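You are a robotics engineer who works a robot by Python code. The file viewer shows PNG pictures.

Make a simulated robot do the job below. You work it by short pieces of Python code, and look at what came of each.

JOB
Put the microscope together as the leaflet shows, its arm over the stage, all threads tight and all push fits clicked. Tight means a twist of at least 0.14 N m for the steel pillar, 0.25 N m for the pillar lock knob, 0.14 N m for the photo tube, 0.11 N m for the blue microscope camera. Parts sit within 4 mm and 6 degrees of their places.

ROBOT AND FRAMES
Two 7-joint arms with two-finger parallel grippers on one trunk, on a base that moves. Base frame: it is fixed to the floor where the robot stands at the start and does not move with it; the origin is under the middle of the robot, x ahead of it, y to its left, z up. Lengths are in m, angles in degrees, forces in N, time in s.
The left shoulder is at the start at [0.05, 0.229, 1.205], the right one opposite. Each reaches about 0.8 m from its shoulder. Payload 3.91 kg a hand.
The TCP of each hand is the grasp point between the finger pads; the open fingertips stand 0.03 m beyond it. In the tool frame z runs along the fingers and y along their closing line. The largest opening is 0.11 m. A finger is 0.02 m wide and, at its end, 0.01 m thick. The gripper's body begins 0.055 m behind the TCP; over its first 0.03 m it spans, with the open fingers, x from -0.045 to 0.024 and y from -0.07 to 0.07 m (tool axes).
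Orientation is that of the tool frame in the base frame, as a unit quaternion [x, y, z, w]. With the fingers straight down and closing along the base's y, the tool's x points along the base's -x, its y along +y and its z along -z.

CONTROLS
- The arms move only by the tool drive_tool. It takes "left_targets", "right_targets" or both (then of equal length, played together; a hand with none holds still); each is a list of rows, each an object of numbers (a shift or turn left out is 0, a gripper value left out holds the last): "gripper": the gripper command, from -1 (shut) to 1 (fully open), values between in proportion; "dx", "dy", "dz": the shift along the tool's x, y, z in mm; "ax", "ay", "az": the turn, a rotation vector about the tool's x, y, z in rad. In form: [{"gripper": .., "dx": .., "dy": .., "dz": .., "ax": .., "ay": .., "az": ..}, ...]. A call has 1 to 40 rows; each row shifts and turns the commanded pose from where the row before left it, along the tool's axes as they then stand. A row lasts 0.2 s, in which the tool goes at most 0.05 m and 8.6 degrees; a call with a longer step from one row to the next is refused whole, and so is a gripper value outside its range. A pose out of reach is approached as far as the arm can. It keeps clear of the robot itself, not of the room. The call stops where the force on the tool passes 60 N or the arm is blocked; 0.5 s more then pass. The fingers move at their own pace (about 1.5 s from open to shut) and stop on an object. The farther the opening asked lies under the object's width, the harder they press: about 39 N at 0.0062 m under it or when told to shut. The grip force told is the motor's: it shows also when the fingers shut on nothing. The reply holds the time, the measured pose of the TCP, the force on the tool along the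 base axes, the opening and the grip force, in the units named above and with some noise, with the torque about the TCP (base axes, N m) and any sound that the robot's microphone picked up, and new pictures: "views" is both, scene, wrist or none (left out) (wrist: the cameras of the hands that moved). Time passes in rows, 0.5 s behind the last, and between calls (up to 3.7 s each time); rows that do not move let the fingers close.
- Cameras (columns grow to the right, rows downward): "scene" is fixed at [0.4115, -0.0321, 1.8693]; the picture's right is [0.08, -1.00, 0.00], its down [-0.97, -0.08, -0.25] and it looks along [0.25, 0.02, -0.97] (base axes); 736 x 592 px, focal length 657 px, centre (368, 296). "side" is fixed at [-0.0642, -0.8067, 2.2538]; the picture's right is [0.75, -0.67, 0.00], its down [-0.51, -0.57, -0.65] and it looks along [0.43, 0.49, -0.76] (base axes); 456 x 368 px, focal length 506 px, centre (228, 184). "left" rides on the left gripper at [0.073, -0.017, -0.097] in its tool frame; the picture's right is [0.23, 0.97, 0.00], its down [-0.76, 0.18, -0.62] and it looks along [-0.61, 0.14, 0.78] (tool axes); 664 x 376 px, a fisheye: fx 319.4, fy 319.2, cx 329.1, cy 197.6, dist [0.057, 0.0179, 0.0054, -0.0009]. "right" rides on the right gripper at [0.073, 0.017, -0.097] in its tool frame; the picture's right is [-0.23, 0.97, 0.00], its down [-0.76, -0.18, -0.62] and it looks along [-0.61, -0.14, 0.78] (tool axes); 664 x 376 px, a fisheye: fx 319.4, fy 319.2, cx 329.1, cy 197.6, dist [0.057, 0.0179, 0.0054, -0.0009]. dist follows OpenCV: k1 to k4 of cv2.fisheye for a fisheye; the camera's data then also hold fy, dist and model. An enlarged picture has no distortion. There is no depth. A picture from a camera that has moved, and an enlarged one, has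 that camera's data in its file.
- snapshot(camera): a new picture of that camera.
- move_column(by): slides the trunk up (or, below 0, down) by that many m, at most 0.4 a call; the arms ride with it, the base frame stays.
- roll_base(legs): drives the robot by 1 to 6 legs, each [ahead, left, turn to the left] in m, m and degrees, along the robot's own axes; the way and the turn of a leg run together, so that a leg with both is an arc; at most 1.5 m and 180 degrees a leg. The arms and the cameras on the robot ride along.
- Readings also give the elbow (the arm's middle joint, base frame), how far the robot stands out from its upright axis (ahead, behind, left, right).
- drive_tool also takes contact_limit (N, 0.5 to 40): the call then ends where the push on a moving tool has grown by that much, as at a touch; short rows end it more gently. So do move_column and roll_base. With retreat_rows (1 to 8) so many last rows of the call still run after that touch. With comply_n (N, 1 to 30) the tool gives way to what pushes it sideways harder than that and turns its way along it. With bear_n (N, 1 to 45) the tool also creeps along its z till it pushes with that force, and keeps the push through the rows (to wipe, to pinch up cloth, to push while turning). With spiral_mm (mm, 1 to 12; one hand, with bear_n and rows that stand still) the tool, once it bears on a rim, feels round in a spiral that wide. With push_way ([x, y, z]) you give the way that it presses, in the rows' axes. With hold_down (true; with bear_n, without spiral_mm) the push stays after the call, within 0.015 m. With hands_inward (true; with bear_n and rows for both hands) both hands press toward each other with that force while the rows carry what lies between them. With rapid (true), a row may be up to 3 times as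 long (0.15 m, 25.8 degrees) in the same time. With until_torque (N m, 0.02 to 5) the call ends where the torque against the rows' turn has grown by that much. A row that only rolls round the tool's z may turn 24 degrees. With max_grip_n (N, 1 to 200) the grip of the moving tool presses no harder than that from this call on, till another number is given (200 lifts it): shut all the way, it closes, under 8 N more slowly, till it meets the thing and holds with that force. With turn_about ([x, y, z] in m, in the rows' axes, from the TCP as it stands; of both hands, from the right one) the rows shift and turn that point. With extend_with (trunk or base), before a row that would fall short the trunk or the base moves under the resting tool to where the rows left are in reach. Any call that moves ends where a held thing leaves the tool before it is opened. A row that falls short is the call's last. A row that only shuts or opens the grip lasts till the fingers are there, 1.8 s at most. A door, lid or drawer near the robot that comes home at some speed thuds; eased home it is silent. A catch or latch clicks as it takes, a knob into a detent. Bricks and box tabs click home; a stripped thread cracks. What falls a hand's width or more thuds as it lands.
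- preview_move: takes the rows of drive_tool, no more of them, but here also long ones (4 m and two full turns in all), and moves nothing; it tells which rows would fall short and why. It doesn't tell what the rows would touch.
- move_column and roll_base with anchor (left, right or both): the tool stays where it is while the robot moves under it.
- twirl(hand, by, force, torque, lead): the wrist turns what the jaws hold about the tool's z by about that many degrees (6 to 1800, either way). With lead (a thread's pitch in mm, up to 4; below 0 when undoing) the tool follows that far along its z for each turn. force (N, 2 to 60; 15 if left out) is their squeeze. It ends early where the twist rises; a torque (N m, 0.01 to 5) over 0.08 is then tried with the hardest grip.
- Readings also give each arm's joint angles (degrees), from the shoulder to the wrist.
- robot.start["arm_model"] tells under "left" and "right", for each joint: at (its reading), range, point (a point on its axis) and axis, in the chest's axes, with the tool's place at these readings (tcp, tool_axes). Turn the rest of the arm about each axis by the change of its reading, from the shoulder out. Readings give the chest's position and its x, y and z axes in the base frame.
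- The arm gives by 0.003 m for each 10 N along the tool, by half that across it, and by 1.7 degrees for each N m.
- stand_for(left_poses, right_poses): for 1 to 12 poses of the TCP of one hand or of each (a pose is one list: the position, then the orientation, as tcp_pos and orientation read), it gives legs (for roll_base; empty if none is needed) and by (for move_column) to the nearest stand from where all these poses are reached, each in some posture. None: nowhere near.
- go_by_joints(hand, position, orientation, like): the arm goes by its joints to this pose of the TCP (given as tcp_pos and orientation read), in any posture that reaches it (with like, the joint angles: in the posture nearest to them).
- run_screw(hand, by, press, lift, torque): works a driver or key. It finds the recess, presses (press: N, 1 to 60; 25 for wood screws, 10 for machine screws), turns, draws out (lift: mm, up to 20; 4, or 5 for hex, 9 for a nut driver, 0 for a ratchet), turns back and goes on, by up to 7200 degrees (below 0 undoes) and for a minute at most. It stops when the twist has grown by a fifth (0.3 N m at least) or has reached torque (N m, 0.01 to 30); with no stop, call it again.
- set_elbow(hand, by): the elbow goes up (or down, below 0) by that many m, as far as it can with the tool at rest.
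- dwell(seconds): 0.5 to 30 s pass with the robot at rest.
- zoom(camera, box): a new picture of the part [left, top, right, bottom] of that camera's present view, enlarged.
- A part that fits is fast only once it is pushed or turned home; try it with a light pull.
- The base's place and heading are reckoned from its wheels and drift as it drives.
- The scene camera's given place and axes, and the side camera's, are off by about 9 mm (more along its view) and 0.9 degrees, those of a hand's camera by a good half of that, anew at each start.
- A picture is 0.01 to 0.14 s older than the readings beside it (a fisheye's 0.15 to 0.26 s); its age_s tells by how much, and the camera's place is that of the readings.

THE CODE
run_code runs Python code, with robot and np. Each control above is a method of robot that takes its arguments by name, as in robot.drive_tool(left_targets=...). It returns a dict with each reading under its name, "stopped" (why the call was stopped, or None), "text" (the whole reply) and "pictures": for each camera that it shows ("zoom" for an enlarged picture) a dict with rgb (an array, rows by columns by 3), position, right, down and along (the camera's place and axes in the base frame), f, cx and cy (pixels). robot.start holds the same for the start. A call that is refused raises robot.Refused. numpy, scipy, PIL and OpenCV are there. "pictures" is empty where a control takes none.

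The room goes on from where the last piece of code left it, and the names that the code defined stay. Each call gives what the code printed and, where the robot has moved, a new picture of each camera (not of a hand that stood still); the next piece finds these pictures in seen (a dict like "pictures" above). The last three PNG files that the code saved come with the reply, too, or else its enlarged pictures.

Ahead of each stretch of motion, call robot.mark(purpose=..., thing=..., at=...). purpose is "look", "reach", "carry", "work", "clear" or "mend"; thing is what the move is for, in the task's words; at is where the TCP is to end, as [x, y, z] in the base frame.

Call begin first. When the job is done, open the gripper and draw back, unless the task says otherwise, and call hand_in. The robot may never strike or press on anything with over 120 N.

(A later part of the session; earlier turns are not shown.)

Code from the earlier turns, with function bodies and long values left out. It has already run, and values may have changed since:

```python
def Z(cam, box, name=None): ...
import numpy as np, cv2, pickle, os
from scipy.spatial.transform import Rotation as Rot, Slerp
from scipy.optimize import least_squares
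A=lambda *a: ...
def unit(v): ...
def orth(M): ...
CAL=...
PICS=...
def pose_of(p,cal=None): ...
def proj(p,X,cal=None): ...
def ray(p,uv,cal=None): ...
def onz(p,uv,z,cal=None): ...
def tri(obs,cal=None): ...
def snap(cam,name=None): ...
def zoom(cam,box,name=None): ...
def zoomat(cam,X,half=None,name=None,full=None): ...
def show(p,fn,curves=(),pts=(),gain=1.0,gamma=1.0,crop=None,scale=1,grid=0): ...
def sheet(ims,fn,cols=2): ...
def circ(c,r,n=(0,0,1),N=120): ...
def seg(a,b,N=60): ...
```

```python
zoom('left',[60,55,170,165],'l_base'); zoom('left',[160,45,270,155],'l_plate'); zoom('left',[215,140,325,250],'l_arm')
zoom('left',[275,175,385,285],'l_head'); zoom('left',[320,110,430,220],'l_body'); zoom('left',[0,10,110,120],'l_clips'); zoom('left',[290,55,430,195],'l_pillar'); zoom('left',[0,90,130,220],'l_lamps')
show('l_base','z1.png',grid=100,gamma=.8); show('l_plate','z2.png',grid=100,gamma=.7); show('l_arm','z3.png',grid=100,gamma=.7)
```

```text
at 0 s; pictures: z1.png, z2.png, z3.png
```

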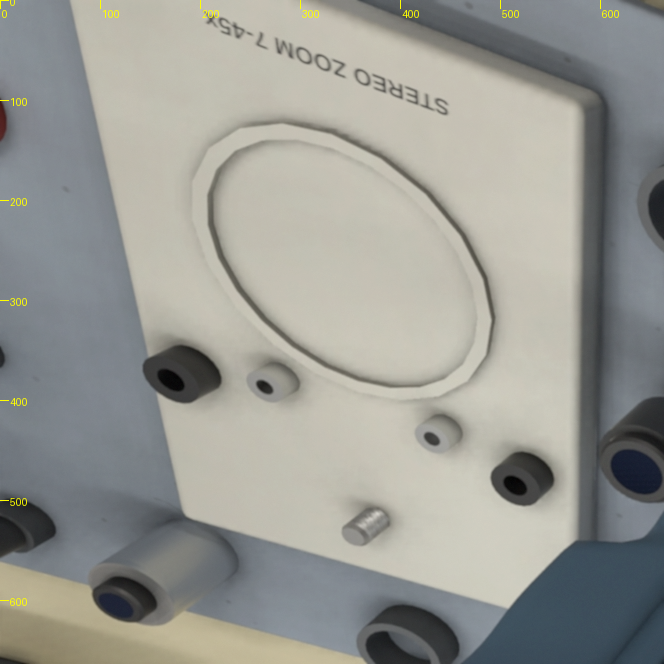

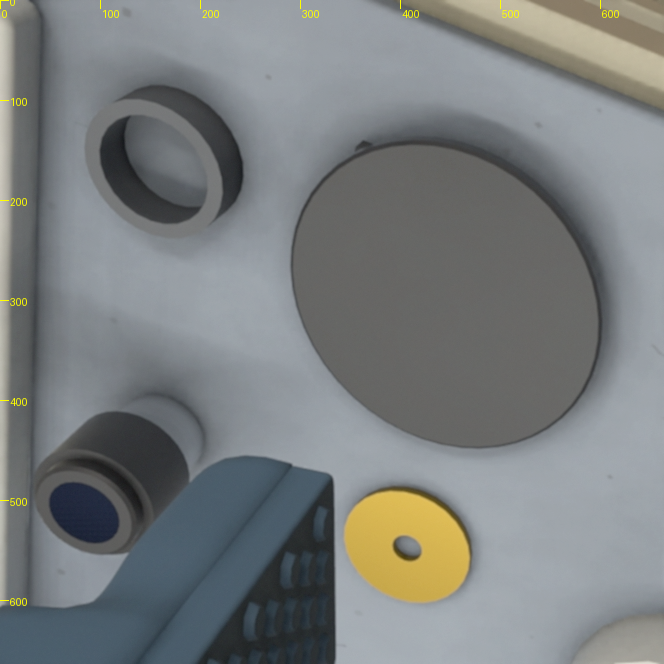

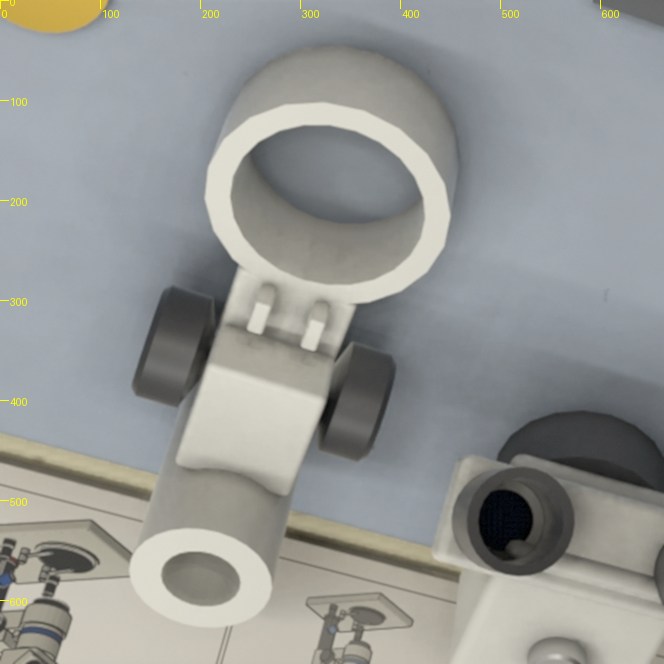

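```python
show('l_head','z1.png',grid=100,gamma=.7); show('l_body','z2.png',grid=100,gamma=.7); show('l_lamps','z3.png',grid=100,gamma=.7)
```

```text
at 0 s; pictures: z1.png, z2.png, z3.png
```

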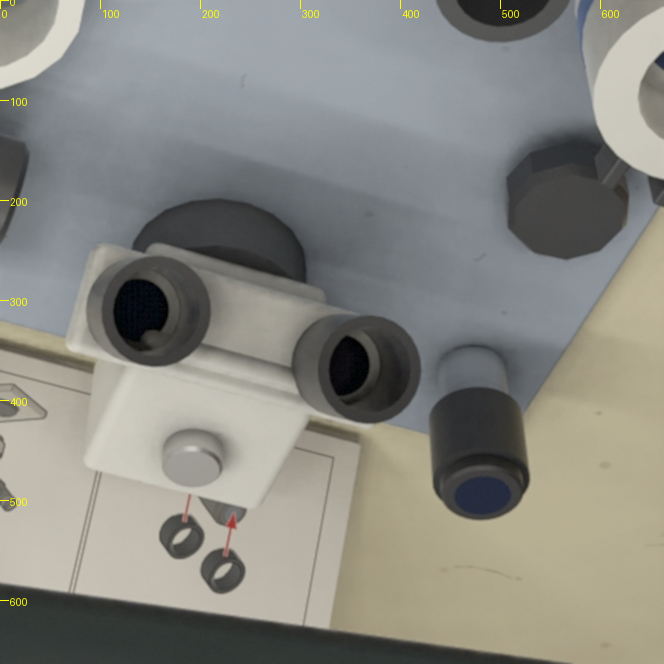

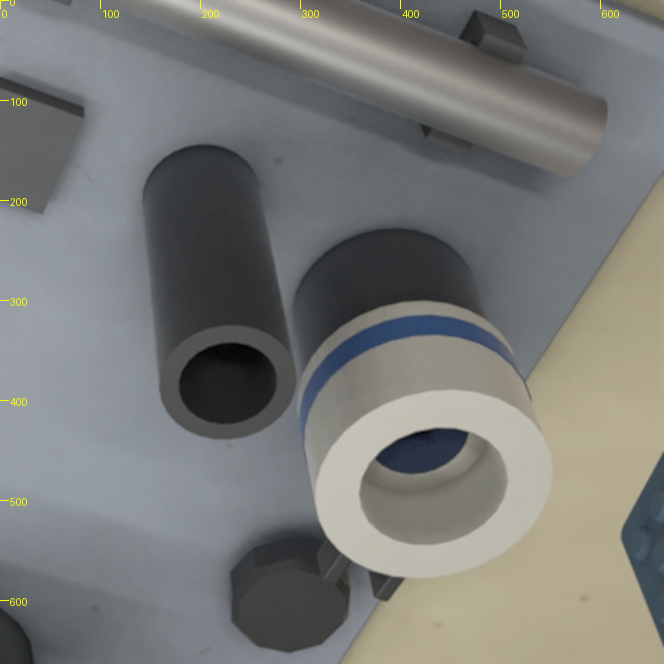

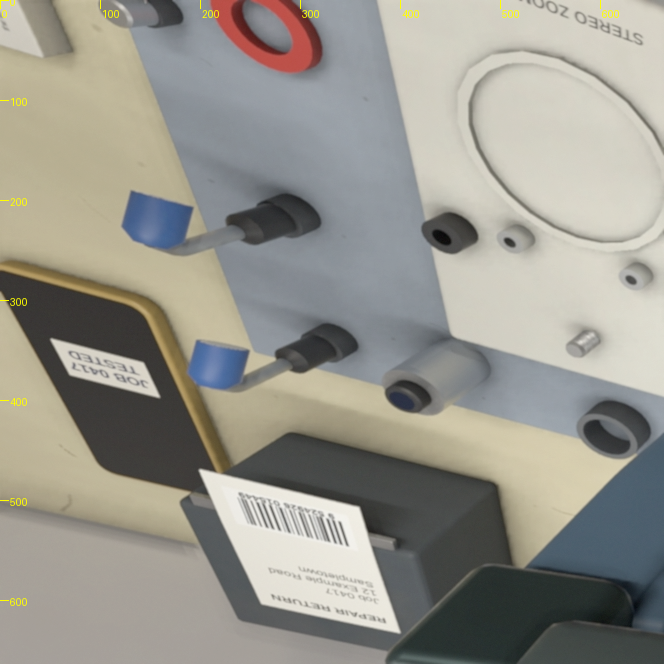

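```python
zoom('side',[222,208,298,269],'d_base'); zoom('side',[245,235,321,296],'d_clips'); zoom('side',[190,170,266,231],'d_plate')
zoom('side',[155,125,231,186],'d_body'); zoom('side',[185,130,261,191],'d_head')
sheet([show(n,None,grid=100,gamma=.7,scale=1.6) for n in ['d_base','d_clips']],'z1.png')
sheet([show(n,None,grid=100,gamma=.7,scale=1.6) for n in ['d_plate','d_body']],'z2.png')
show('d_head','z3.png',grid=100,gamma=.7,scale=1.6)
```

```text
at 0 s; pictures: z1.png, z2.png, z3.png
```

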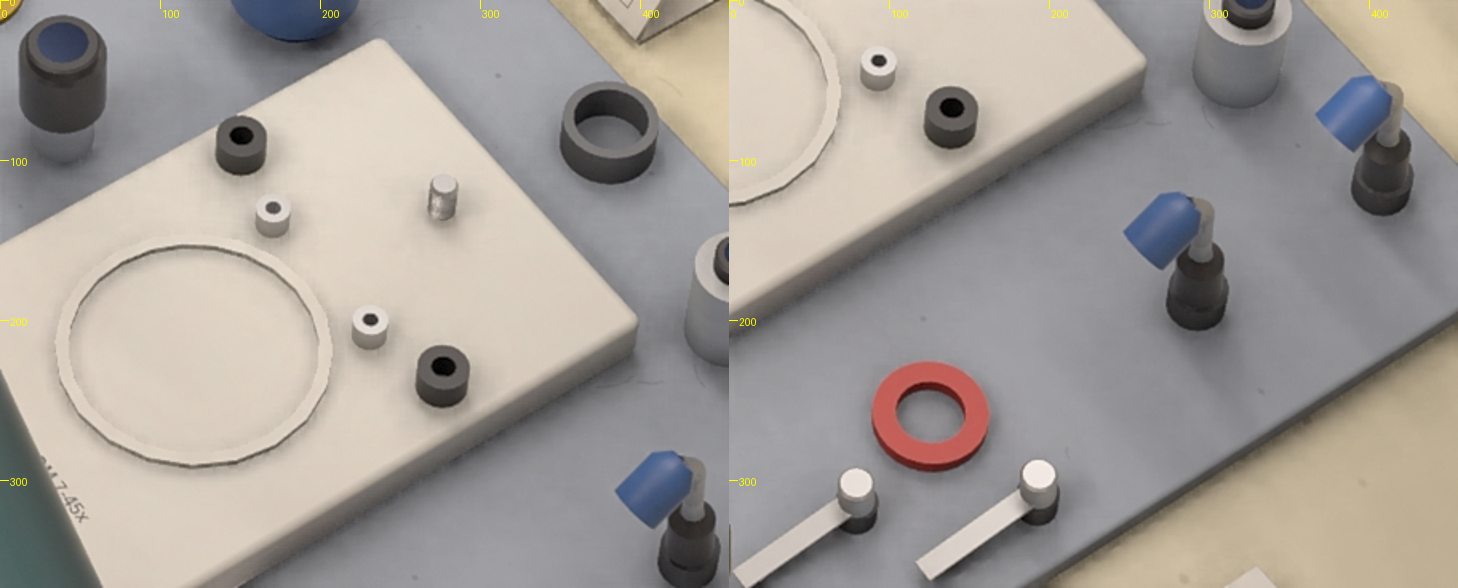

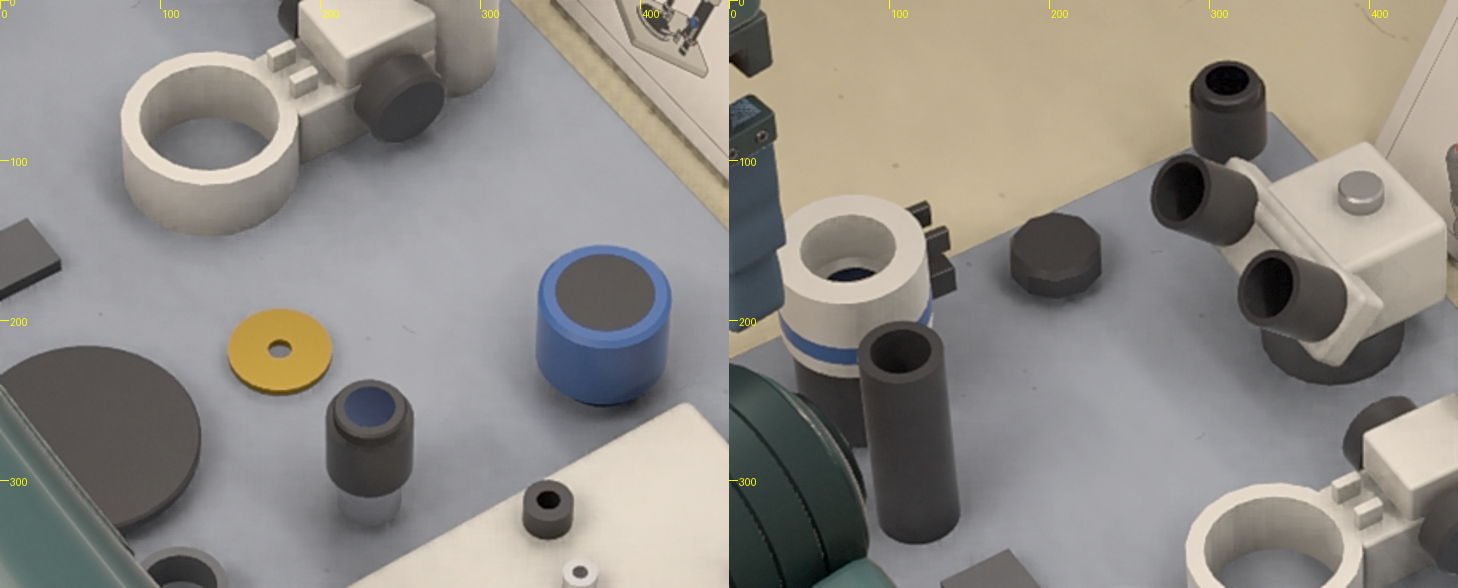

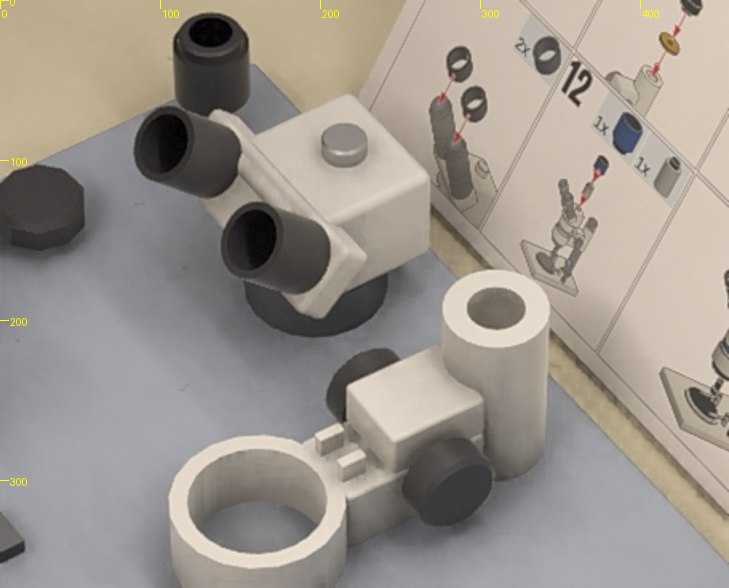

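```python
def dd(u,v,off=0): return ((u-off+.5)/1.6-.5,(v+.5)/1.6-.5)
OBS={
'stud':[('s_baseB',(393,198)),('r_base',(319.5,526)),('l_base',(355,535)),('d_base',dd(444,184))],
'sockLL':[('s_baseB',(127.5,319)),('r_base',(508.5,409)),('l_base',(515,485)),('d_base',dd(241,136))],
'sockLR':[('s_baseB',(589.5,421)),('r_base',(119,431)),('l_base',(171,379)),('d_base',dd(443.5,367))],
'sockCL':[('s_baseB',(239,377.5)),('r_base',(406,391)),('l_base',(432,438.5)),('d_base',dd(273.5,208))],
'sockCR':[('s_baseB',(462,427)),('r_base',(217,402)),('l_base',(264.5,386)),('d_base',dd(370.5,320))],
'washer':[('s_plate',(360,94.5)),('r_plate',(421.5,366)),('l_plate',(407,548)),('d_plate',dd(280,349))],
'epA':[('s_plate',(629.5,146.5)),('r_plate',(226,470)),('l_plate',(84,512)),('d_plate',dd(370,407))],
'cupA':[('s_plate',(565,488)),('r_plate',(211,164)),('l_plate',(154,167))],
'red':[('s_clips',(281.5,151.5)),('r_clips',(352,345)),('d_clips',dd(931,412,729))],
'clip1':[('s_clips',(331,322)),('r_clips',(261,270)),('d_clips',dd(856,483,729))],
'clip2':[('s_clips',(485,149)),('r_clips',(202,410)),('d_clips',dd(1039,475,729))],
'ptube':[('s_lamps',(228.5,125)),('l_base',(115,605))],
'armT':[('s_arm',(344,96.5)),('l_arm',(201,578)),('d_head',dd(496,308))],
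'armR':[('s_arm',(264,454)),('l_arm',(328,206)),('d_head',dd(258,502))],
'hstud':[('s_head',(486,165)),('l_head',(191,464)),('d_head',dd(344,139))],
'epB':[('s_head',(154.5,125)),('l_head',(482,495)),('d_head',dd(211,31))],
'body':[('s_body',(176.5,232)),('l_body',(433.5,486)),('d_body',dd(848,249,729))],
'sleeve':[('s_body',(396.5,329)),('l_body',(228,383)),('d_body',dd(901,352,729))],
}
CAMS=['scene','side','left','right']
def bundle(OBS):
    names=list(OBS); X0=np.array([tri(OBS[n])[0] for n in names])
    def un(x): return {c:x[6*i:6*i+6] for i,c in enumerate(CAMS)}, x[24:].reshape(-1,3)
    def res(x):
        cal,X=un(x); r=[]
        for n,P in zip(names,X):
            for pn,uv in OBS[n]: r+=list((proj(PICS[pn],P,cal)-uv)/0.8)
        for c in CAMS:
            k=1 if c in('scene','side') else .55
            r+=list(cal[c][:3]/np.radians(.55*k))+list(cal[c][3:]/(A(.005,.005,.009)*k))
        # level things
        I=names.index
        r+=[(X[I('sockLL')][2]-X[I('sockLR')][2])/.0002,(X[I('sockCL')][2]-X[I('sockCR')][2])/.0002,(X[I('epA')][2]-X[I('epB')][2])/.0002,(X[I('clip1')][2]-X[I('clip2')][2])/.0002]
        return np.array(r)
    s=least_squares(res,np.r_[np.concatenate([CAL[c] for c in CAMS]),X0.ravel()],x_scale=1e-3,loss='soft_l1')
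    cal,X=un(s.x); return cal,dict(zip(names,X)),s
cal,LM,s=bundle(OBS)
for c in CAMS: print(c,np.degrees(cal[c][:3]),cal[c][3:]*1000)
for n in LM: print(n,LM[n],[np.round(proj(PICS[pn],LM[n],cal)-uv,1).tolist() for pn,uv in OBS[n]])
C=np.linalg.inv(s.jac.T@s.jac); print(np.sqrt(np.diag(C))[24:30])
CAL.update(cal)
```

```text
scene [ 0.3236 -0.3445 -0.1942] [-2.2343  1.6141  3.4241]
side [0.235  0.7564 0.2988] [ 0.0411 -0.5037 -5.3262]
left [0.0479 0.1234 0.1661] [-1.0166 -0.0708 -2.6902]
right [ 0.0974  0.0125 -0.1509] [0.7863 0.1689 3.1949]
stud [ 0.7114 -0.1719  0.8928] [[-0.2, 0.1], [0.1, 0.3], [-0.0, -0.1], [0.5, 0.3]]
sockLL [ 0.6754 -0.1075  0.8898] [[-0.0, -0.2], [0.1, -0.1], [-0.2, -0.5], [0.1, -0.5]]
sockLR [ 0.6586 -0.2233  0.8898] [[0.2, -0.2], [0.0, -0.4], [-0.0, 0.0], [-0.1, -0.2]]
sockCL [ 0.6632 -0.1362  0.8877] [[0.1, -0.3], [0.2, -0.1], [-0.3, -0.4], [-0.3, -0.5]]
sockCR [ 0.655  -0.1922  0.8877] [[0.2, -0.2], [-0.1, -0.6], [0.1, 0.1], [-0.2, -0.4]]
washer [0.6657 0.023  0.8614] [[-0.0, -0.3], [-0.1, 0.3], [0.1, -0.8], [-0.1, -0.2]]
epA [ 0.6442 -0.0489  0.914 ] [[-0.1, 0.5], [-0.3, 0.4], [0.3, 0.1], [0.2, 0.0]]
cupA [ 0.5624 -0.0398  0.8731] [[0.2, 0.5], [0.1, -0.4], [-0.1, 1.3]]
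red [ 0.582  -0.2915  0.8636] [[0.1, -0.1], [0.1, 0.0], [-0.3, 0.2]]
clip1 [ 0.5385 -0.2999  0.8793] [[-0.1, 0.4], [0.4, 0.5], [0.3, 0.7]]
clip2 [ 0.584  -0.337   0.8793] [[-0.5, -0.2], [-0.6, 0.2], [-0.1, 0.2]]
ptube [ 0.7585 -0.2651  0.9057] [[0.0, 0.1], [0.0, 0.1]]
armT [0.8105 0.0894 0.9332] [[-0.4, -0.2], [-0.3, -0.2], [0.1, -0.0]]
armR [0.7063 0.1078 0.8871] [[0.2, -0.3], [-0.0, -0.3], [-0.3, -0.3]]
hstud [0.8307 0.1967 0.9301] [[0.6, 0.5], [1.4, 0.6], [0.8, 0.1]]
epB [0.8426 0.2911 0.914 ] [[0.1, -0.2], [0.1, 0.0], [-0.5, 0.2]]
body [0.6555 0.294  0.9417] [[-0.3, 0.1], [-0.2, 0.1], [0.2, 0.3]]
sleeve [0.6339 0.234  0.9471] [[-0.1, -0.0], [-0.1, 0.0], [-0.0, 0.1]]
[0.0047 0.0029 0.0052 0.0044 0.0027 0.0052]
at 0 s; pictures: none, as the robot has not moved
```

```python
lib2=r'''
# nominal hand cameras in the tool frame
def _nom(s):
    p=PICS[s+'0']; return None
def camnom(side):
    sg=1 if side=='left' else -1
    return A(.073,-.017*sg,-.097)
'''
r0=robot.start
for s in ['left','right']:
    p=PICS[s+'0']; Rt=Rot.from_quat(r0[s+'_orientation']).as_matrix(); Rc=orth(np.c_[p['right'],p['down'],p['along']])
    print(s,Rt.T@(p['position']-A(r0[s+'_tcp_pos'])),'\n',Rt.T@Rc)
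    print(r0['pictures'][s]['position'])
ims=[]
for s in ['left','right']:
    Rt=Rot.from_quat(r0[s+'_orientation']).as_matrix(); t=A(r0[s+'_tcp_pos'])
    for sg in (-1,1):
        W=lambda *v: t+Rt@A(*v)
        p=zoomat(s,W(0,sg*.055,.018),55,name=f'f_{s}{sg}')
        cv=[np.r_[seg(W(-.01,sg*.055,.03),W(.01,sg*.055,.03)),seg(W(.01,sg*.055,.03),W(.01,sg*.065,.03)),seg(W(.01,sg*.055,.03),W(.01,sg*.055,0)),seg(W(-.01,sg*.055,.03),W(-.01,sg*.055,0))]]
        ims.append(show(p,None,cv,gamma=.7,grid=100))
sheet(ims[:2],'z1.png'); sheet(ims[2:],'z2.png')
```

```text
left [ 0.0719 -0.0174 -0.0962] 
 [[ 0.2275 -0.7624 -0.6058]
 [ 0.9738  0.1778  0.1419]
 [-0.0005 -0.6221  0.7829]]
[0.4093 0.1394 1.3041]
right [ 0.0711  0.0189 -0.0974] 
 [[-0.2262 -0.7621 -0.6067]
 [ 0.9741 -0.1765 -0.1414]
 [ 0.0007 -0.6229  0.7823]]
[ 0.2587 -0.105   1.2846]
at 0 s; pictures: z1.png, z2.png
```

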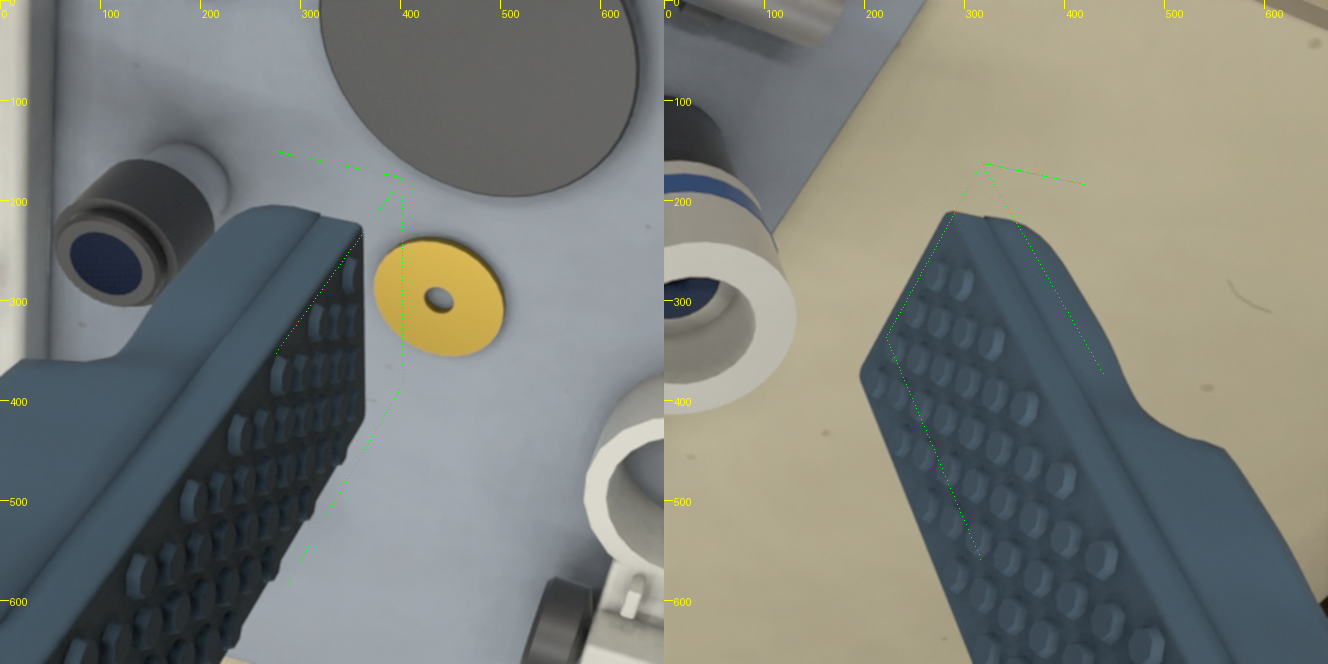

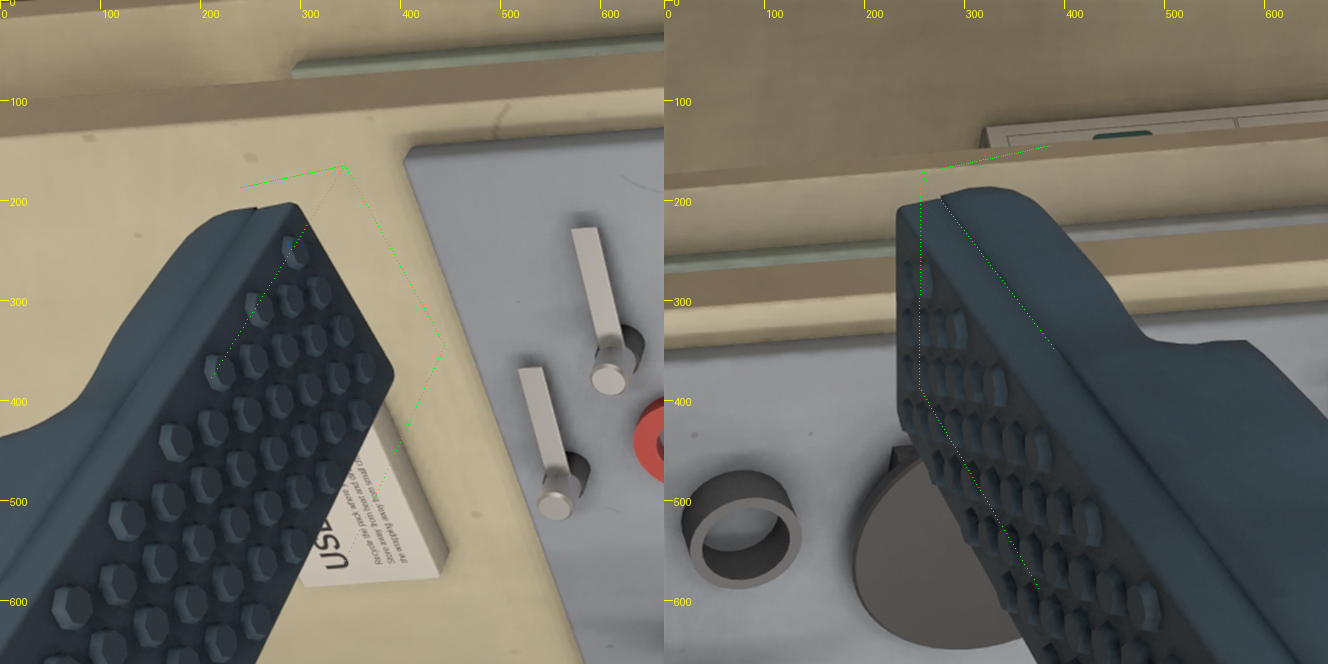

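```python
r=robot.preview_move(right_targets=[{'dx':0}]); print(r)
FO={'left':[('f_left-1',(362,227),1,-1),('f_left-1',(365,415),-1,-1),('f_left1',(284,212),1,1),('f_left1',(196,375),-1,1)],
    'right':[('f_right-1',(296,204),1,-1),('f_right-1',(395,376),-1,-1),('f_right1',(233,210),1,1),('f_right1',(234,415),-1,1)]}
for s in FO:
    p=PICS[s+'0']; Rc=orth(np.c_[p['right'],p['down'],p['along']])
    Rt=Rot.from_quat([0,1,0,0]).as_matrix()
    t=p['position']-Rt@A(.073,-.017 if s=='left' else .017,-.097)
    def res(x):
        cal={s:np.r_[CAL[s][:3],x[:3]]}
        return np.concatenate([proj(PICS[n],t+Rt@A(sx*x[3],sy*.055,.03),cal)-uv for n,uv,sx,sy in FO[s]])
    o=least_squares(res,[0,0,0,.01],x_scale=1e-3); print(s,t,o.x*1000,o.fun, 'tool axes',Rt.T@Rc@o.x[:3]*1000)
q=[0,1,0,0]
print(robot.stand_for(left_poses=[[.8426,.291,.92]+q,[.83,.197,.93]+q,[.71,-.172,1.12]+q,[.606,-.157,1.25]+q,[.53,.2,.9]+q],right_poses=[[.76,-.34,.92]+q,[.54,-.30,.9]+q,[.71,-.172,1.12]+q,[.606,-.157,1.25]+q]))
```

```text
{'stopped': None, 'text': 'every row is in reach', 'every row is in reach': '', 'pictures': {}}
left [0.4823 0.1564 1.2071] [ 1.472  -3.8575 -0.5307  9.339 ] [-0.5908  1.0204 -0.1497  2.9967  0.166  -1.1114  0.6581 -3.1463] tool axes [3.5935 0.6722 1.991 ]
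right [ 0.3317 -0.122   1.1876] [ 6.1658 -1.8165  7.0806  9.4452] [-0.5832  0.9612  0.7867 -0.275  -0.1351 -0.5088  0.0017 -0.1573] tool axes [-4.3057  5.3253  6.6748]
{'stopped': None, 'text': 'legs: None\nby: None', 'legs': None, 'by': None, 'pictures': {}}
at 0 s; pictures: scene, side
```

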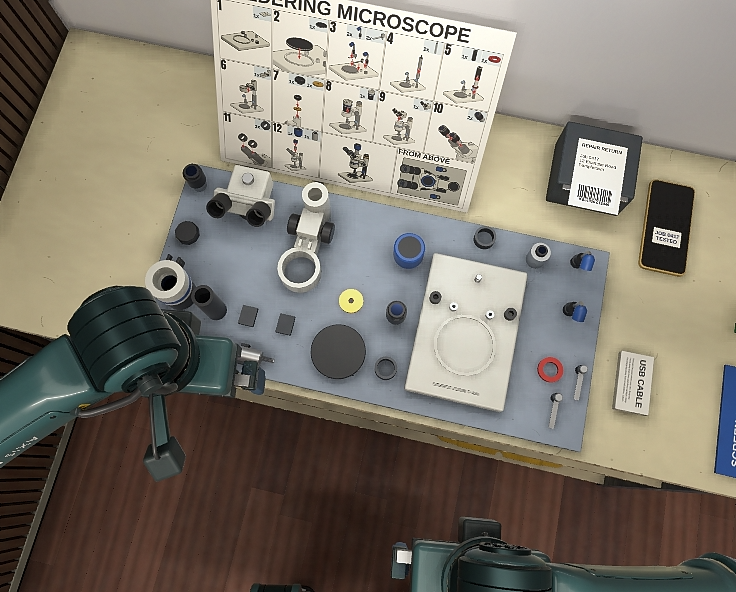

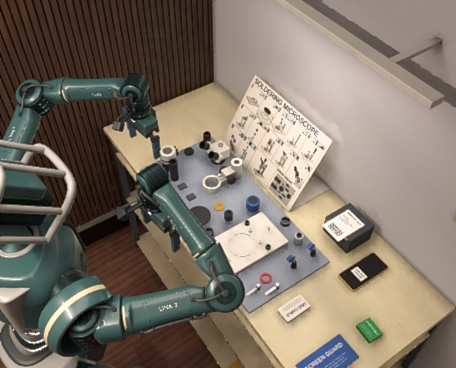

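```python
RT0=Rot.from_quat([0,1,0,0]).as_matrix()
CAMT={'left':A(.073,-.017,-.097),'right':A(.073,.017,-.097)}
def camR(s):
    al=unit([-.6067,.1417 if s=='left' else -.1417,.7822]); ri=unit([.2274 if s=='left' else -.2274,.9738,0]); return orth(np.c_[ri,np.cross(al,ri),al])
def toolpose(p):
    Rc=orth(np.c_[p['right'],p['down'],p['along']]); R=Rc@camR(p['cam']).T; return p['position']-R@CAMT[p['cam']],R
def bundle(OBS):
    names=list(OBS); X0=np.array([tri(OBS[n])[0] for n in names])
    def un(x): return {c:x[6*i:6*i+6] for i,c in enumerate(CAMS)}, x[24:26], x[26:].reshape(-1,3)
    def res(x):
        cal,fg,X=un(x); r=[]
        for n,P in zip(names,X):
            for pn,uv in OBS[n]: r+=list((proj(PICS[pn],P,cal)-uv)/0.8)
        for c in CAMS:
            k=1 if c in('scene','side') else .6
            r+=list(cal[c][:3]/np.radians(.55*k))+list(cal[c][3:]/(A(.005,.005,.010)*k))
        I=names.index
        r+=[(X[I('sockLL')][2]-X[I('sockLR')][2])/.0002,(X[I('sockCL')][2]-X[I('sockCR')][2])/.0002,(X[I('epA')][2]-X[I('epB')][2])/.0002,(X[I('clip1')][2]-X[I('clip2')][2])/.0002]
        for s in FO:
            for n,uv,sx,sy in FO[s]:
                t,R=toolpose(PICS[n]); r+=list((proj(PICS[n],t+R@A(sx*fg[0],sy*.055,fg[1]),cal)-uv)/4)
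        r+=[(fg[0]-.0097)/.0005,(fg[1]-.03)/.001]
        return np.array(r)
    s=least_squares(res,np.r_[np.concatenate([CAL[c] for c in CAMS]),.01,.03,X0.ravel()],x_scale=1e-3,loss='soft_l1')
    cal,fg,X=un(s.x); print(fg,s.cost); return cal,dict(zip(names,X)),s
cal,LM,s=bundle(OBS)
for c in CAMS: print(c,np.degrees(cal[c][:3]),cal[c][3:]*1000)
for n in LM: print(n,LM[n],[np.round(proj(PICS[pn],LM[n],cal)-uv,1).tolist() for pn,uv in OBS[n]])
C=np.linalg.inv(s.jac.T@s.jac); print(np.sqrt(np.diag(C))[26:32]); print(s.fun[-18:])
CAL.update(cal)
```

```text
[0.0094 0.0295] 16.645546816834894
scene [ 0.3377 -0.5803 -0.437 ] [-3.4841  4.8726 12.1506]
side [0.2404 0.5588 0.1353] [-0.0417 -0.5074 10.4201]
left [0.0586 0.4543 0.014 ] [ 0.5626 -3.425  -0.7192]
right [ 0.2821  0.0815 -0.2979] [ 6.0044 -1.0509  6.5562]
stud [ 0.7084 -0.1651  0.8916] [[-0.2, 0.2], [0.2, 0.4], [0.0, -0.2], [0.5, 0.5]]
sockLL [ 0.6725 -0.1014  0.8887] [[0.0, -0.2], [0.1, -0.1], [-0.0, -0.5], [0.1, -0.4]]
sockLR [ 0.6563 -0.2163  0.8887] [[0.1, -0.2], [0.0, -0.2], [-0.1, 0.0], [-0.2, -0.2]]
sockCL [ 0.6605 -0.13    0.8867] [[0.1, -0.3], [0.1, -0.1], [-0.2, -0.4], [-0.3, -0.4]]
sockCR [ 0.6526 -0.1855  0.8868] [[0.2, -0.2], [-0.2, -0.4], [0.1, 0.1], [-0.2, -0.4]]
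washer [0.6622 0.0279 0.8608] [[0.3, -0.3], [0.4, 0.1], [0.1, -0.6], [0.1, -0.1]]
epA [ 0.6411 -0.0436  0.9132] [[-0.2, 0.6], [-0.4, 0.4], [0.2, 0.3], [0.2, 0.0]]
cupA [ 0.56   -0.0348  0.873 ] [[0.0, 0.6], [-0.0, -0.4], [-0.2, 1.9]]
red [ 0.5807 -0.2842  0.8627] [[0.2, -0.1], [0.1, -0.0], [-0.3, 0.1]]
clip1 [ 0.5377 -0.2927  0.8782] [[-0.2, 0.2], [0.2, 0.2], [0.4, 0.5]]
clip2 [ 0.583  -0.3293  0.8782] [[-0.3, -0.1], [-0.5, 0.2], [-0.2, 0.1]]
ptube [ 0.7556 -0.2573  0.9042] [[0.0, 0.0], [0.0, 0.0]]
armT [0.8055 0.0943 0.9322] [[-0.4, -0.2], [-0.3, -0.2], [0.0, 0.0]]
armR [0.702  0.1121 0.8865] [[0.2, -0.2], [0.1, -0.2], [-0.3, -0.2]]
hstud [0.8251 0.2009 0.9292] [[0.6, 0.5], [1.4, 0.6], [0.7, 0.1]]
epB [0.8365 0.2947 0.9132] [[0.1, -0.3], [-0.0, -0.2], [-0.6, 0.0]]
body [0.6507 0.2965 0.9409] [[-0.4, 0.1], [-0.3, 0.1], [0.2, 0.2]]
sleeve [0.6296 0.2367 0.9463] [[-0.1, 0.0], [-0.0, 0.1], [0.0, 0.2]]
[0.0022 0.0014 0.003  0.002  0.0011 0.0029]
[-0.0039 -0.6568 -0.2249  0.3962  0.2814  0.0887  0.0088 -0.1833  0.19    0.1029  0.2806 -0.2776 -0.0856  0.1796 -0.0857  0.0494 -0.5818 -0.5118]
at 0 s; pictures: none, as the robot has not moved
```

```python
lib2=r'''
from scipy.ndimage import gaussian_filter, map_coordinates
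def _g(p):
    if '_g' not in p: p['_g']=np.stack([gaussian_filter(np.sqrt(p['rgb'][...,k].astype(float)/255),1.0) for k in range(3)],-1)
    return p['_g']
def edges(p,P,T,w=5,thr=.006):
    """P: 3D points on a curve, T: neighbours along it. gives index, edge pixel, normal"""
    uv=proj(p,P); t=proj(p,T)-uv; t/=np.linalg.norm(t,axis=1)[:,None]+1e-12; n=np.c_[-t[:,1],t[:,0]]
    g=_g(p); H,W=g.shape[:2]; s=np.arange(-w-1,w+1.01,.25)
    Q=uv[:,None,:]+s[None,:,None]*n[:,None,:]
    ok=(Q[...,0].min(1)>1)&(Q[...,0].max(1)<W-2)&(Q[...,1].min(1)>1)&(Q[...,1].max(1)<H-2)
    V=np.stack([map_coordinates(g[...,k],[Q[...,1],Q[...,0]],order=1,mode='nearest') for k in range(3)],-1)
    G=np.linalg.norm(V[:,4:]-V[:,:-4],axis=-1); s2=s[2:-2]
    Gw=G*np.exp(-.5*(s2/(1.2*w))**2); j=Gw.argmax(1); m=G[np.arange(len(j)),j]
    ok&=(m>thr)&(j>0)&(j<len(s2)-1)
    off=np.zeros(len(j))
    for i in np.where(ok)[0]:
        a,b=max(0,j[i]-5),min(len(s2),j[i]+6); ww=np.maximum(G[i,a:b]-.6*m[i],0); off[i]=(ww*s2[a:b]).sum()/ww.sum()
    return np.where(ok)[0],(uv+off[:,None]*n)[ok],n[ok]
def fitcurve(pics,fun,x0,ws=(8,4,2.5),prior=None,verbose=False,masks=None):
    """fun(x) -> (points, neighbours)"""
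    pics=[PICS[p] if isinstance(p,str) else p for p in pics]; x=np.array(x0,float)
    for w in ws:
        P,T=fun(x); E=[edges(p,P,T,w) for p in pics]
        if masks:
            E=[(i[m[i]],e[m[i]],n[m[i]]) if m is not None else (i,e,n) for (i,e,n),m in zip(E,masks)]
        def res(x):
            P,T=fun(x); r=[((proj(p,P[i])-e)*n).sum(1) for p,(i,e,n) in zip(pics,E) if len(i)>1]
            if prior is not None: r.append(np.atleast_1d(prior(x)))
            return np.concatenate(r)
        o=least_squares(res,x,x_scale=1e-3,loss='cauchy',f_scale=max(.5,w/5)); x=o.x
    return x,float(np.median(np.abs(o.fun))),len(o.fun),E
def fitcirc(pics,c,r,n=(0,0,1),fixz=False,fixr=False,ws=(8,4,2.5),N=120,full=False,masks=None):
    c=A(c); n=unit(n)
    def fun(x):
        P=circ(x[:3],x[3],n,N); return P,np.roll(P,-1,0)
    pr=lambda x:[(x[:3]-c)@n/2e-7 if fixz else (x[:3]-c)@n/.05,(x[3]-r)/2e-7 if fixr else 0]
    def fun2(y):
        x=y.copy()
        if fixz: x[:3]-=n*((x[:3]-c)@n)
        if fixr: x[3]=r
        return fun(x)
    y,med,k,E=fitcurve(pics,fun2,np.r_[c,r],ws,lambda x:(x-np.r_[c,r])/.05,masks=masks)
    if fixz: y[:3]-=n*((y[:3]-c)@n)
    if fixr: y[3]=r
    return (y[:3],y[3],round(med,2),k,E) if full else (y[:3],round(y[3],5),round(med,2),k)
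'''
open('lib2.py','w').write(lib2); exec(lib2)
def rad(pn,name,uv): return np.linalg.norm(onz(PICS[pn],uv,LM[name][2])-LM[name])
print('rough radii')
G={'stud':('s_baseB',(409,198)),'sockLL':('s_baseB',(163,319)),'sockCL':('s_baseB',(263,377.5)),'washer':('s_plate',(432,94.5)),'cupA':('s_plate',(631,488)),'red':('s_clips',(358,151.5)),'clip1':('s_clips',(351,322)),'armT':('s_arm',(409,96.5)),'armR':('s_arm',(368,454)),'hstud':('s_head',(517,165)),'body':('s_body',(294,232)),'sleeve':('s_body',(461,329)),'epA':('s_plate',(677,146.5))}
for n,(pn,uv) in G.items():
    pics=[o[0] for o in OBS[n]]
    print(n,'outer',fitcirc(pics,LM[n],rad(pn,n,uv)))
G2={'sockLL':('s_baseB',(145,319)),'sockCL':('s_baseB',(250.5,377.5)),'washer':('s_plate',(376,94.5)),'cupA':('s_plate',(617,488)),'red':('s_clips',(327,151.5)),'armT':('s_arm',(379,96.5)),'armR':('s_arm',(347,454)),'body':('s_body',(250,232)),'sleeve':('s_body',(443,329)),'epA':('s_plate',(665,146.5))}
for n,(pn,uv) in G2.items():
    pics=[o[0] for o in OBS[n]]
    print(n,'inner',fitcirc(pics,LM[n],rad(pn,n,uv),ws=(4,2.5)))
c=tri([('s_plate',(283,392)),('l_plate',(445,294))])[0]; print('plate',c,fitcirc(['s_plate','l_plate','d_plate'],c,.044,ws=(12,8,4,2.5)))
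c=tri([('s_baseF',(382,178)),('r_base',(301,238)),('d_base',dd(194,351))])[0]; print('rim',c,fitcirc(['s_baseF','r_base','l_base','d_base'],c,.0485,ws=(6,4,2.5)),fitcirc(['s_baseF','r_base','l_base','d_base'],c,.0443,ws=(6,4,2.5)))
print('cam',tri([('s_cam',(174.5,250)),('d_plate',dd(605,292))]))
print('cupB',tri([('s_cam',(621,184)),('d_base',dd(611,119))]))
print('knob',tri([('s_head',(128,479)),('l_head',(567,213)),('d_body',dd(1056,244,729))]))
for a,b in [((435,212),(460,562.5)),]: print('mat speck',tri([('s_cam',a),('r_base',b)]))
print('mat speck',tri([('s_clips',(161,42)),('r_clips',(473,381))]),tri([('s_clips',(48,457)),('r_clips',(444,81))]),tri([('s_body',(409,466)),('l_body',(278,161))]),tri([('s_plate',(127,211)),('l_plate',(610,477))]))
print('text',tri([('s_baseF',(459,469)),('r_base',(161,50)),('l_base',(213,24))]))
```

```text
rough radii
stud outer (array([ 0.7079, -0.1649,  0.8934]), np.float64(0.00396), 0.37, 479)
sockLL outer (array([ 0.6725, -0.1014,  0.8887]), np.float64(0.00889), 0.31, 468)
sockCL outer (array([ 0.6604, -0.13  ,  0.8868]), np.float64(0.00597), 0.32, 477)
washer outer (array([0.6622, 0.0278, 0.8607]), np.float64(0.01892), 0.25, 484)
cupA outer (array([ 0.5603, -0.0348,  0.8731]), np.float64(0.01696), 0.31, 361)
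red outer (array([ 0.5808, -0.2841,  0.8624]), np.float64(0.01895), 0.29, 364)
clip1 outer (array([ 0.5376, -0.2925,  0.8788]), np.float64(0.00499), 0.27, 354)
armT outer (array([0.8054, 0.0943, 0.9325]), np.float64(0.01997), 0.2, 364)
armR outer (array([0.702 , 0.1122, 0.8871]), np.float64(0.03283), 0.36, 359)
hstud outer (array([0.824 , 0.2006, 0.932 ]), np.float64(0.00796), 0.18, 354)
body outer (array([0.6507, 0.2963, 0.9416]), np.float64(0.02901), 0.23, 348)
sleeve outer (array([0.6296, 0.2367, 0.9465]), np.float64(0.01597), 0.28, 357)
epA outer (array([ 0.6411, -0.0436,  0.9133]), np.float64(0.01201), 0.39, 473)
sockLL inner (array([ 0.6727, -0.1015,  0.8887]), np.float64(0.00415), 0.26, 480)
sockCL inner (array([ 0.6605, -0.1301,  0.8868]), np.float64(0.00269), 0.24, 484)
washer inner (array([0.6622, 0.0278, 0.8609]), np.float64(0.00433), 0.28, 484)
cupA inner (array([ 0.5603, -0.0348,  0.8731]), np.float64(0.01325), 0.28, 359)
red inner (array([ 0.5808, -0.2841,  0.8628]), np.float64(0.01138), 0.39, 364)
armT inner (array([0.8053, 0.0943, 0.9326]), np.float64(0.01105), 0.21, 364)
armR inner (array([0.7019, 0.1122, 0.8873]), np.float64(0.02605), 0.25, 364)
body inner (array([0.6507, 0.2963, 0.9416]), np.float64(0.01809), 0.21, 364)
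sleeve inner (array([0.6295, 0.2366, 0.9468]), np.float64(0.01135), 0.25, 364)
epA inner (array([ 0.6411, -0.0436,  0.9133]), np.float64(0.00888), 0.27, 484)
plate [0.5784 0.0391 0.8681] (array([0.5791, 0.0397, 0.8697]), np.float64(0.04193), 0.3, 298)
rim [ 0.6042 -0.1504  0.8768] (array([ 0.604 , -0.1504,  0.8802]), np.float64(0.04661), 0.4, 467) (array([ 0.6018, -0.1506,  0.8798]), np.float64(0.04447), 0.86, 356)
cam (array([ 0.7433, -0.0557,  0.9033]), [np.float64(0.0), np.float64(0.0)])
cupB (array([ 0.7834, -0.175 ,  0.8721]), [np.float64(0.14), np.float64(0.14)])
knob (array([0.7494, 0.2986, 0.8755]), [np.float64(0.34), np.float64(0.26), np.float64(0.28)])
mat speck (array([ 0.7763, -0.127 ,  0.8577]), [np.float64(0.09), np.float64(0.09)])
mat speck (array([ 0.6066, -0.2552,  0.8573]), [np.float64(0.13), np.float64(0.13)]) (array([ 0.5015, -0.2302,  0.8582]), [np.float64(0.12), np.float64(0.12)]) (array([0.6142, 0.2536, 0.857 ]), [np.float64(0.09), np.float64(0.09)]) (array([0.6258, 0.0865, 0.8578]), [np.float64(0.02), np.float64(0.02)])
text (array([ 0.5323, -0.1736,  0.8772]), [np.float64(0.7), np.float64(0.09), np.float64(0.78)])
at 0 s; pictures: none, as the robot has not moved
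```

```python
MAT=.8575
def vz(pn,xy,r,uv):
    """height at which the ray through uv meets the upright cylinder of radius r at xy (near side)"""
    t,d=ray(PICS[pn],uv); o=t[:2]-A(xy)[:2]; a=d[:2]@d[:2]; b=2*o@d[:2]; c=o@o-r*r; D=b*b-4*a*c
    s=(-b-np.sqrt(max(D,0)))/(2*a); return round((t+s*d)[2]-MAT,4)
def stack(xy,L): return [circ([xy[0],xy[1],MAT+z],r,N=60) for z,r in L]
# lamps: holder foot from scene
print(onz(PICS['s_lamps'],(395,490),MAT+.004),onz(PICS['s_lamps'],(442,198),MAT+.004))
print(tri([('r_clips',(359,630)),('d_clips',dd(1200,258,729))]), tri([('l_lamps',(241,231)),('d_clips',dd(1200,258,729))]), tri([('l_lamps',(288,360)),('d_clips',dd(1388,146,729))]))
zoom('right',[245,225,305,285],'r_lamp1'); zoom('left',[5,105,75,175],'l_lamp1'); zoom('side',[272,236,320,275],'d_lamp'); zoom('right',[225,158,285,218],'r_clip')
show('r_lamp1','z1.png',gamma=.6,grid=100); show('l_lamp1','z2.png',gamma=.6,grid=100); show('r_clip','z3.png',gamma=.6,grid=100)
```

```text
[ 0.677  -0.3115  0.8615] [ 0.7559 -0.3228  0.8615]
(array([ 0.6756, -0.3119,  0.8873]), [np.float64(0.07), np.float64(0.07)]) (array([ 0.6754, -0.3123,  0.8889]), [np.float64(0.48), np.float64(0.48)]) (array([ 0.7542, -0.3242,  0.888 ]), [np.float64(0.19), np.float64(0.19)])
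at 0 s; pictures: z1.png, z2.png, z3.png
```

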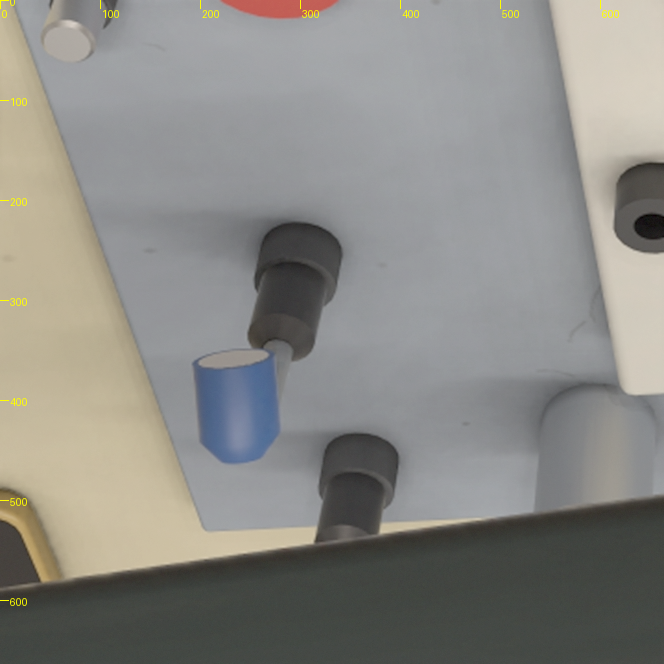

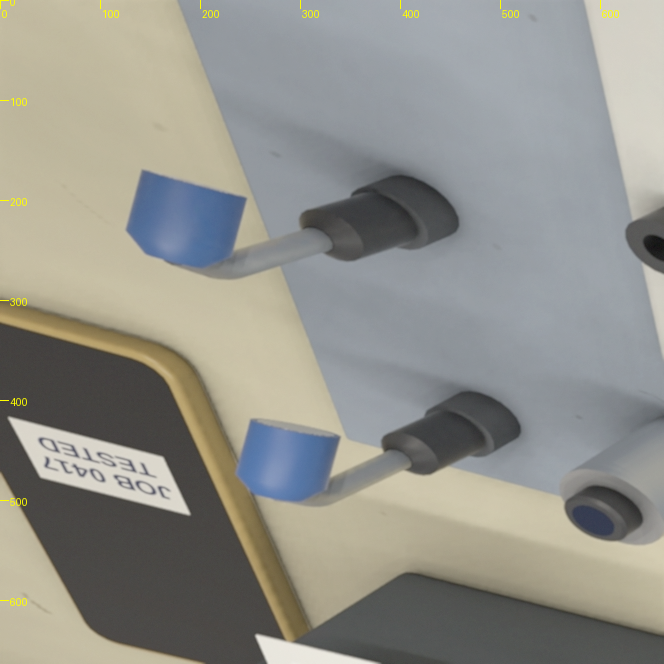

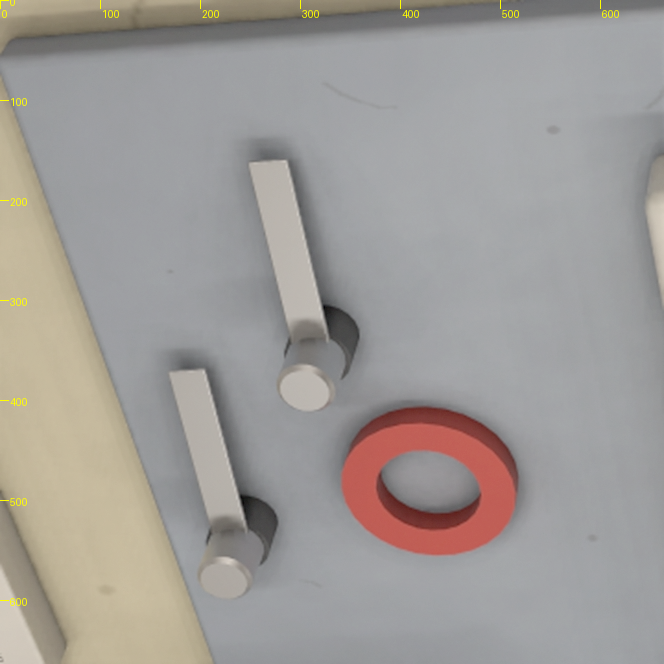

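```python
LM['lamp1']=A(.6758,-.3119,0); LM['lamp2']=A(.7545,-.3236,0)
print('holder bottom/top',vz('r_lamp1',LM['lamp1'],.009,(300,222)),vz('r_lamp1',LM['lamp1'],.009,(297,262)),'body top',vz('r_lamp1',LM['lamp1'],.007,(283,313)),vz('r_lamp1',LM['lamp1'],.003,(278,340)))
print('head front', tri([('r_lamp1',(234,359)),('l_lamp1',(194,183))]))
print('neck top', tri([('s_lamps',(466,448)),('d_clips',dd(1202,205,729))]))
print('clip tips',tri([('s_clips',(268.5,509)),('r_clip',(287,160))]),tri([('s_clips',(298,515.5)),('r_clip',(249.5,163))]),tri([('s_clips',(422,334)),('r_clip',(204,369))]),tri([('s_clips',(452,340.5)),('r_clip',(169.5,372))]))
L=[(0,.009),(.011,.009),(.011,.007),(.029,.007),(.032,.003),(.058,.003)]
cv=stack(LM['lamp1'],L)+stack(LM['lamp2'],L)
sheet([show('r_lamp1',None,cv,gamma=.6,crop=(150,180,480,560),scale=1.7),show('l_lamp1',None,cv,gamma=.6,crop=(100,150,560,530),scale=1.7)],'z1.png')
L=[(0,.0065),(.009,.0065),(.010,.006),(.020,.006),(.0212,.005)]
cv2_=stack(LM['clip1'],L)+stack(LM['clip2'],L)
sheet([show('r_clip',None,cv2_,gamma=.6,crop=(150,280,400,620),scale=2),show('s_clips',None,cv2_,gamma=.6,crop=(250,100,540,400),scale=2)],'z2.png')
LM['plate']=A(.5791,.0397,.8697)
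cv=stack(LM['plate'],[(.0122,.042),(.0115,.0425),(.006,.0425)])
sheet([show('d_plate',None,cv,gamma=.6,crop=(0,200,150,368),scale=4),show('r_plate',None,cv,gamma=.6,crop=(310,40,500,290),scale=3)],'z3.png')
```

```text
holder bottom/top 0.0007 0.0136 body top 0.0281 0.033
head front (array([ 0.6477, -0.3079,  0.9179]), [np.float64(0.01), np.float64(0.01)])
neck top (array([ 0.6725, -0.311 ,  0.9216]), [np.float64(0.19), np.float64(0.19)])
clip tips (array([ 0.4934, -0.2822,  0.8638]), [np.float64(0.09), np.float64(0.09)]) (array([ 0.4923, -0.2895,  0.8639]), [np.float64(0.1), np.float64(0.1)]) (array([ 0.5387, -0.3189,  0.8634]), [np.float64(0.04), np.float64(0.04)]) (array([ 0.5377, -0.3262,  0.8636]), [np.float64(0.09), np.float64(0.09)])
at 0 s; pictures: z1.png, z2.png, z3.png
```

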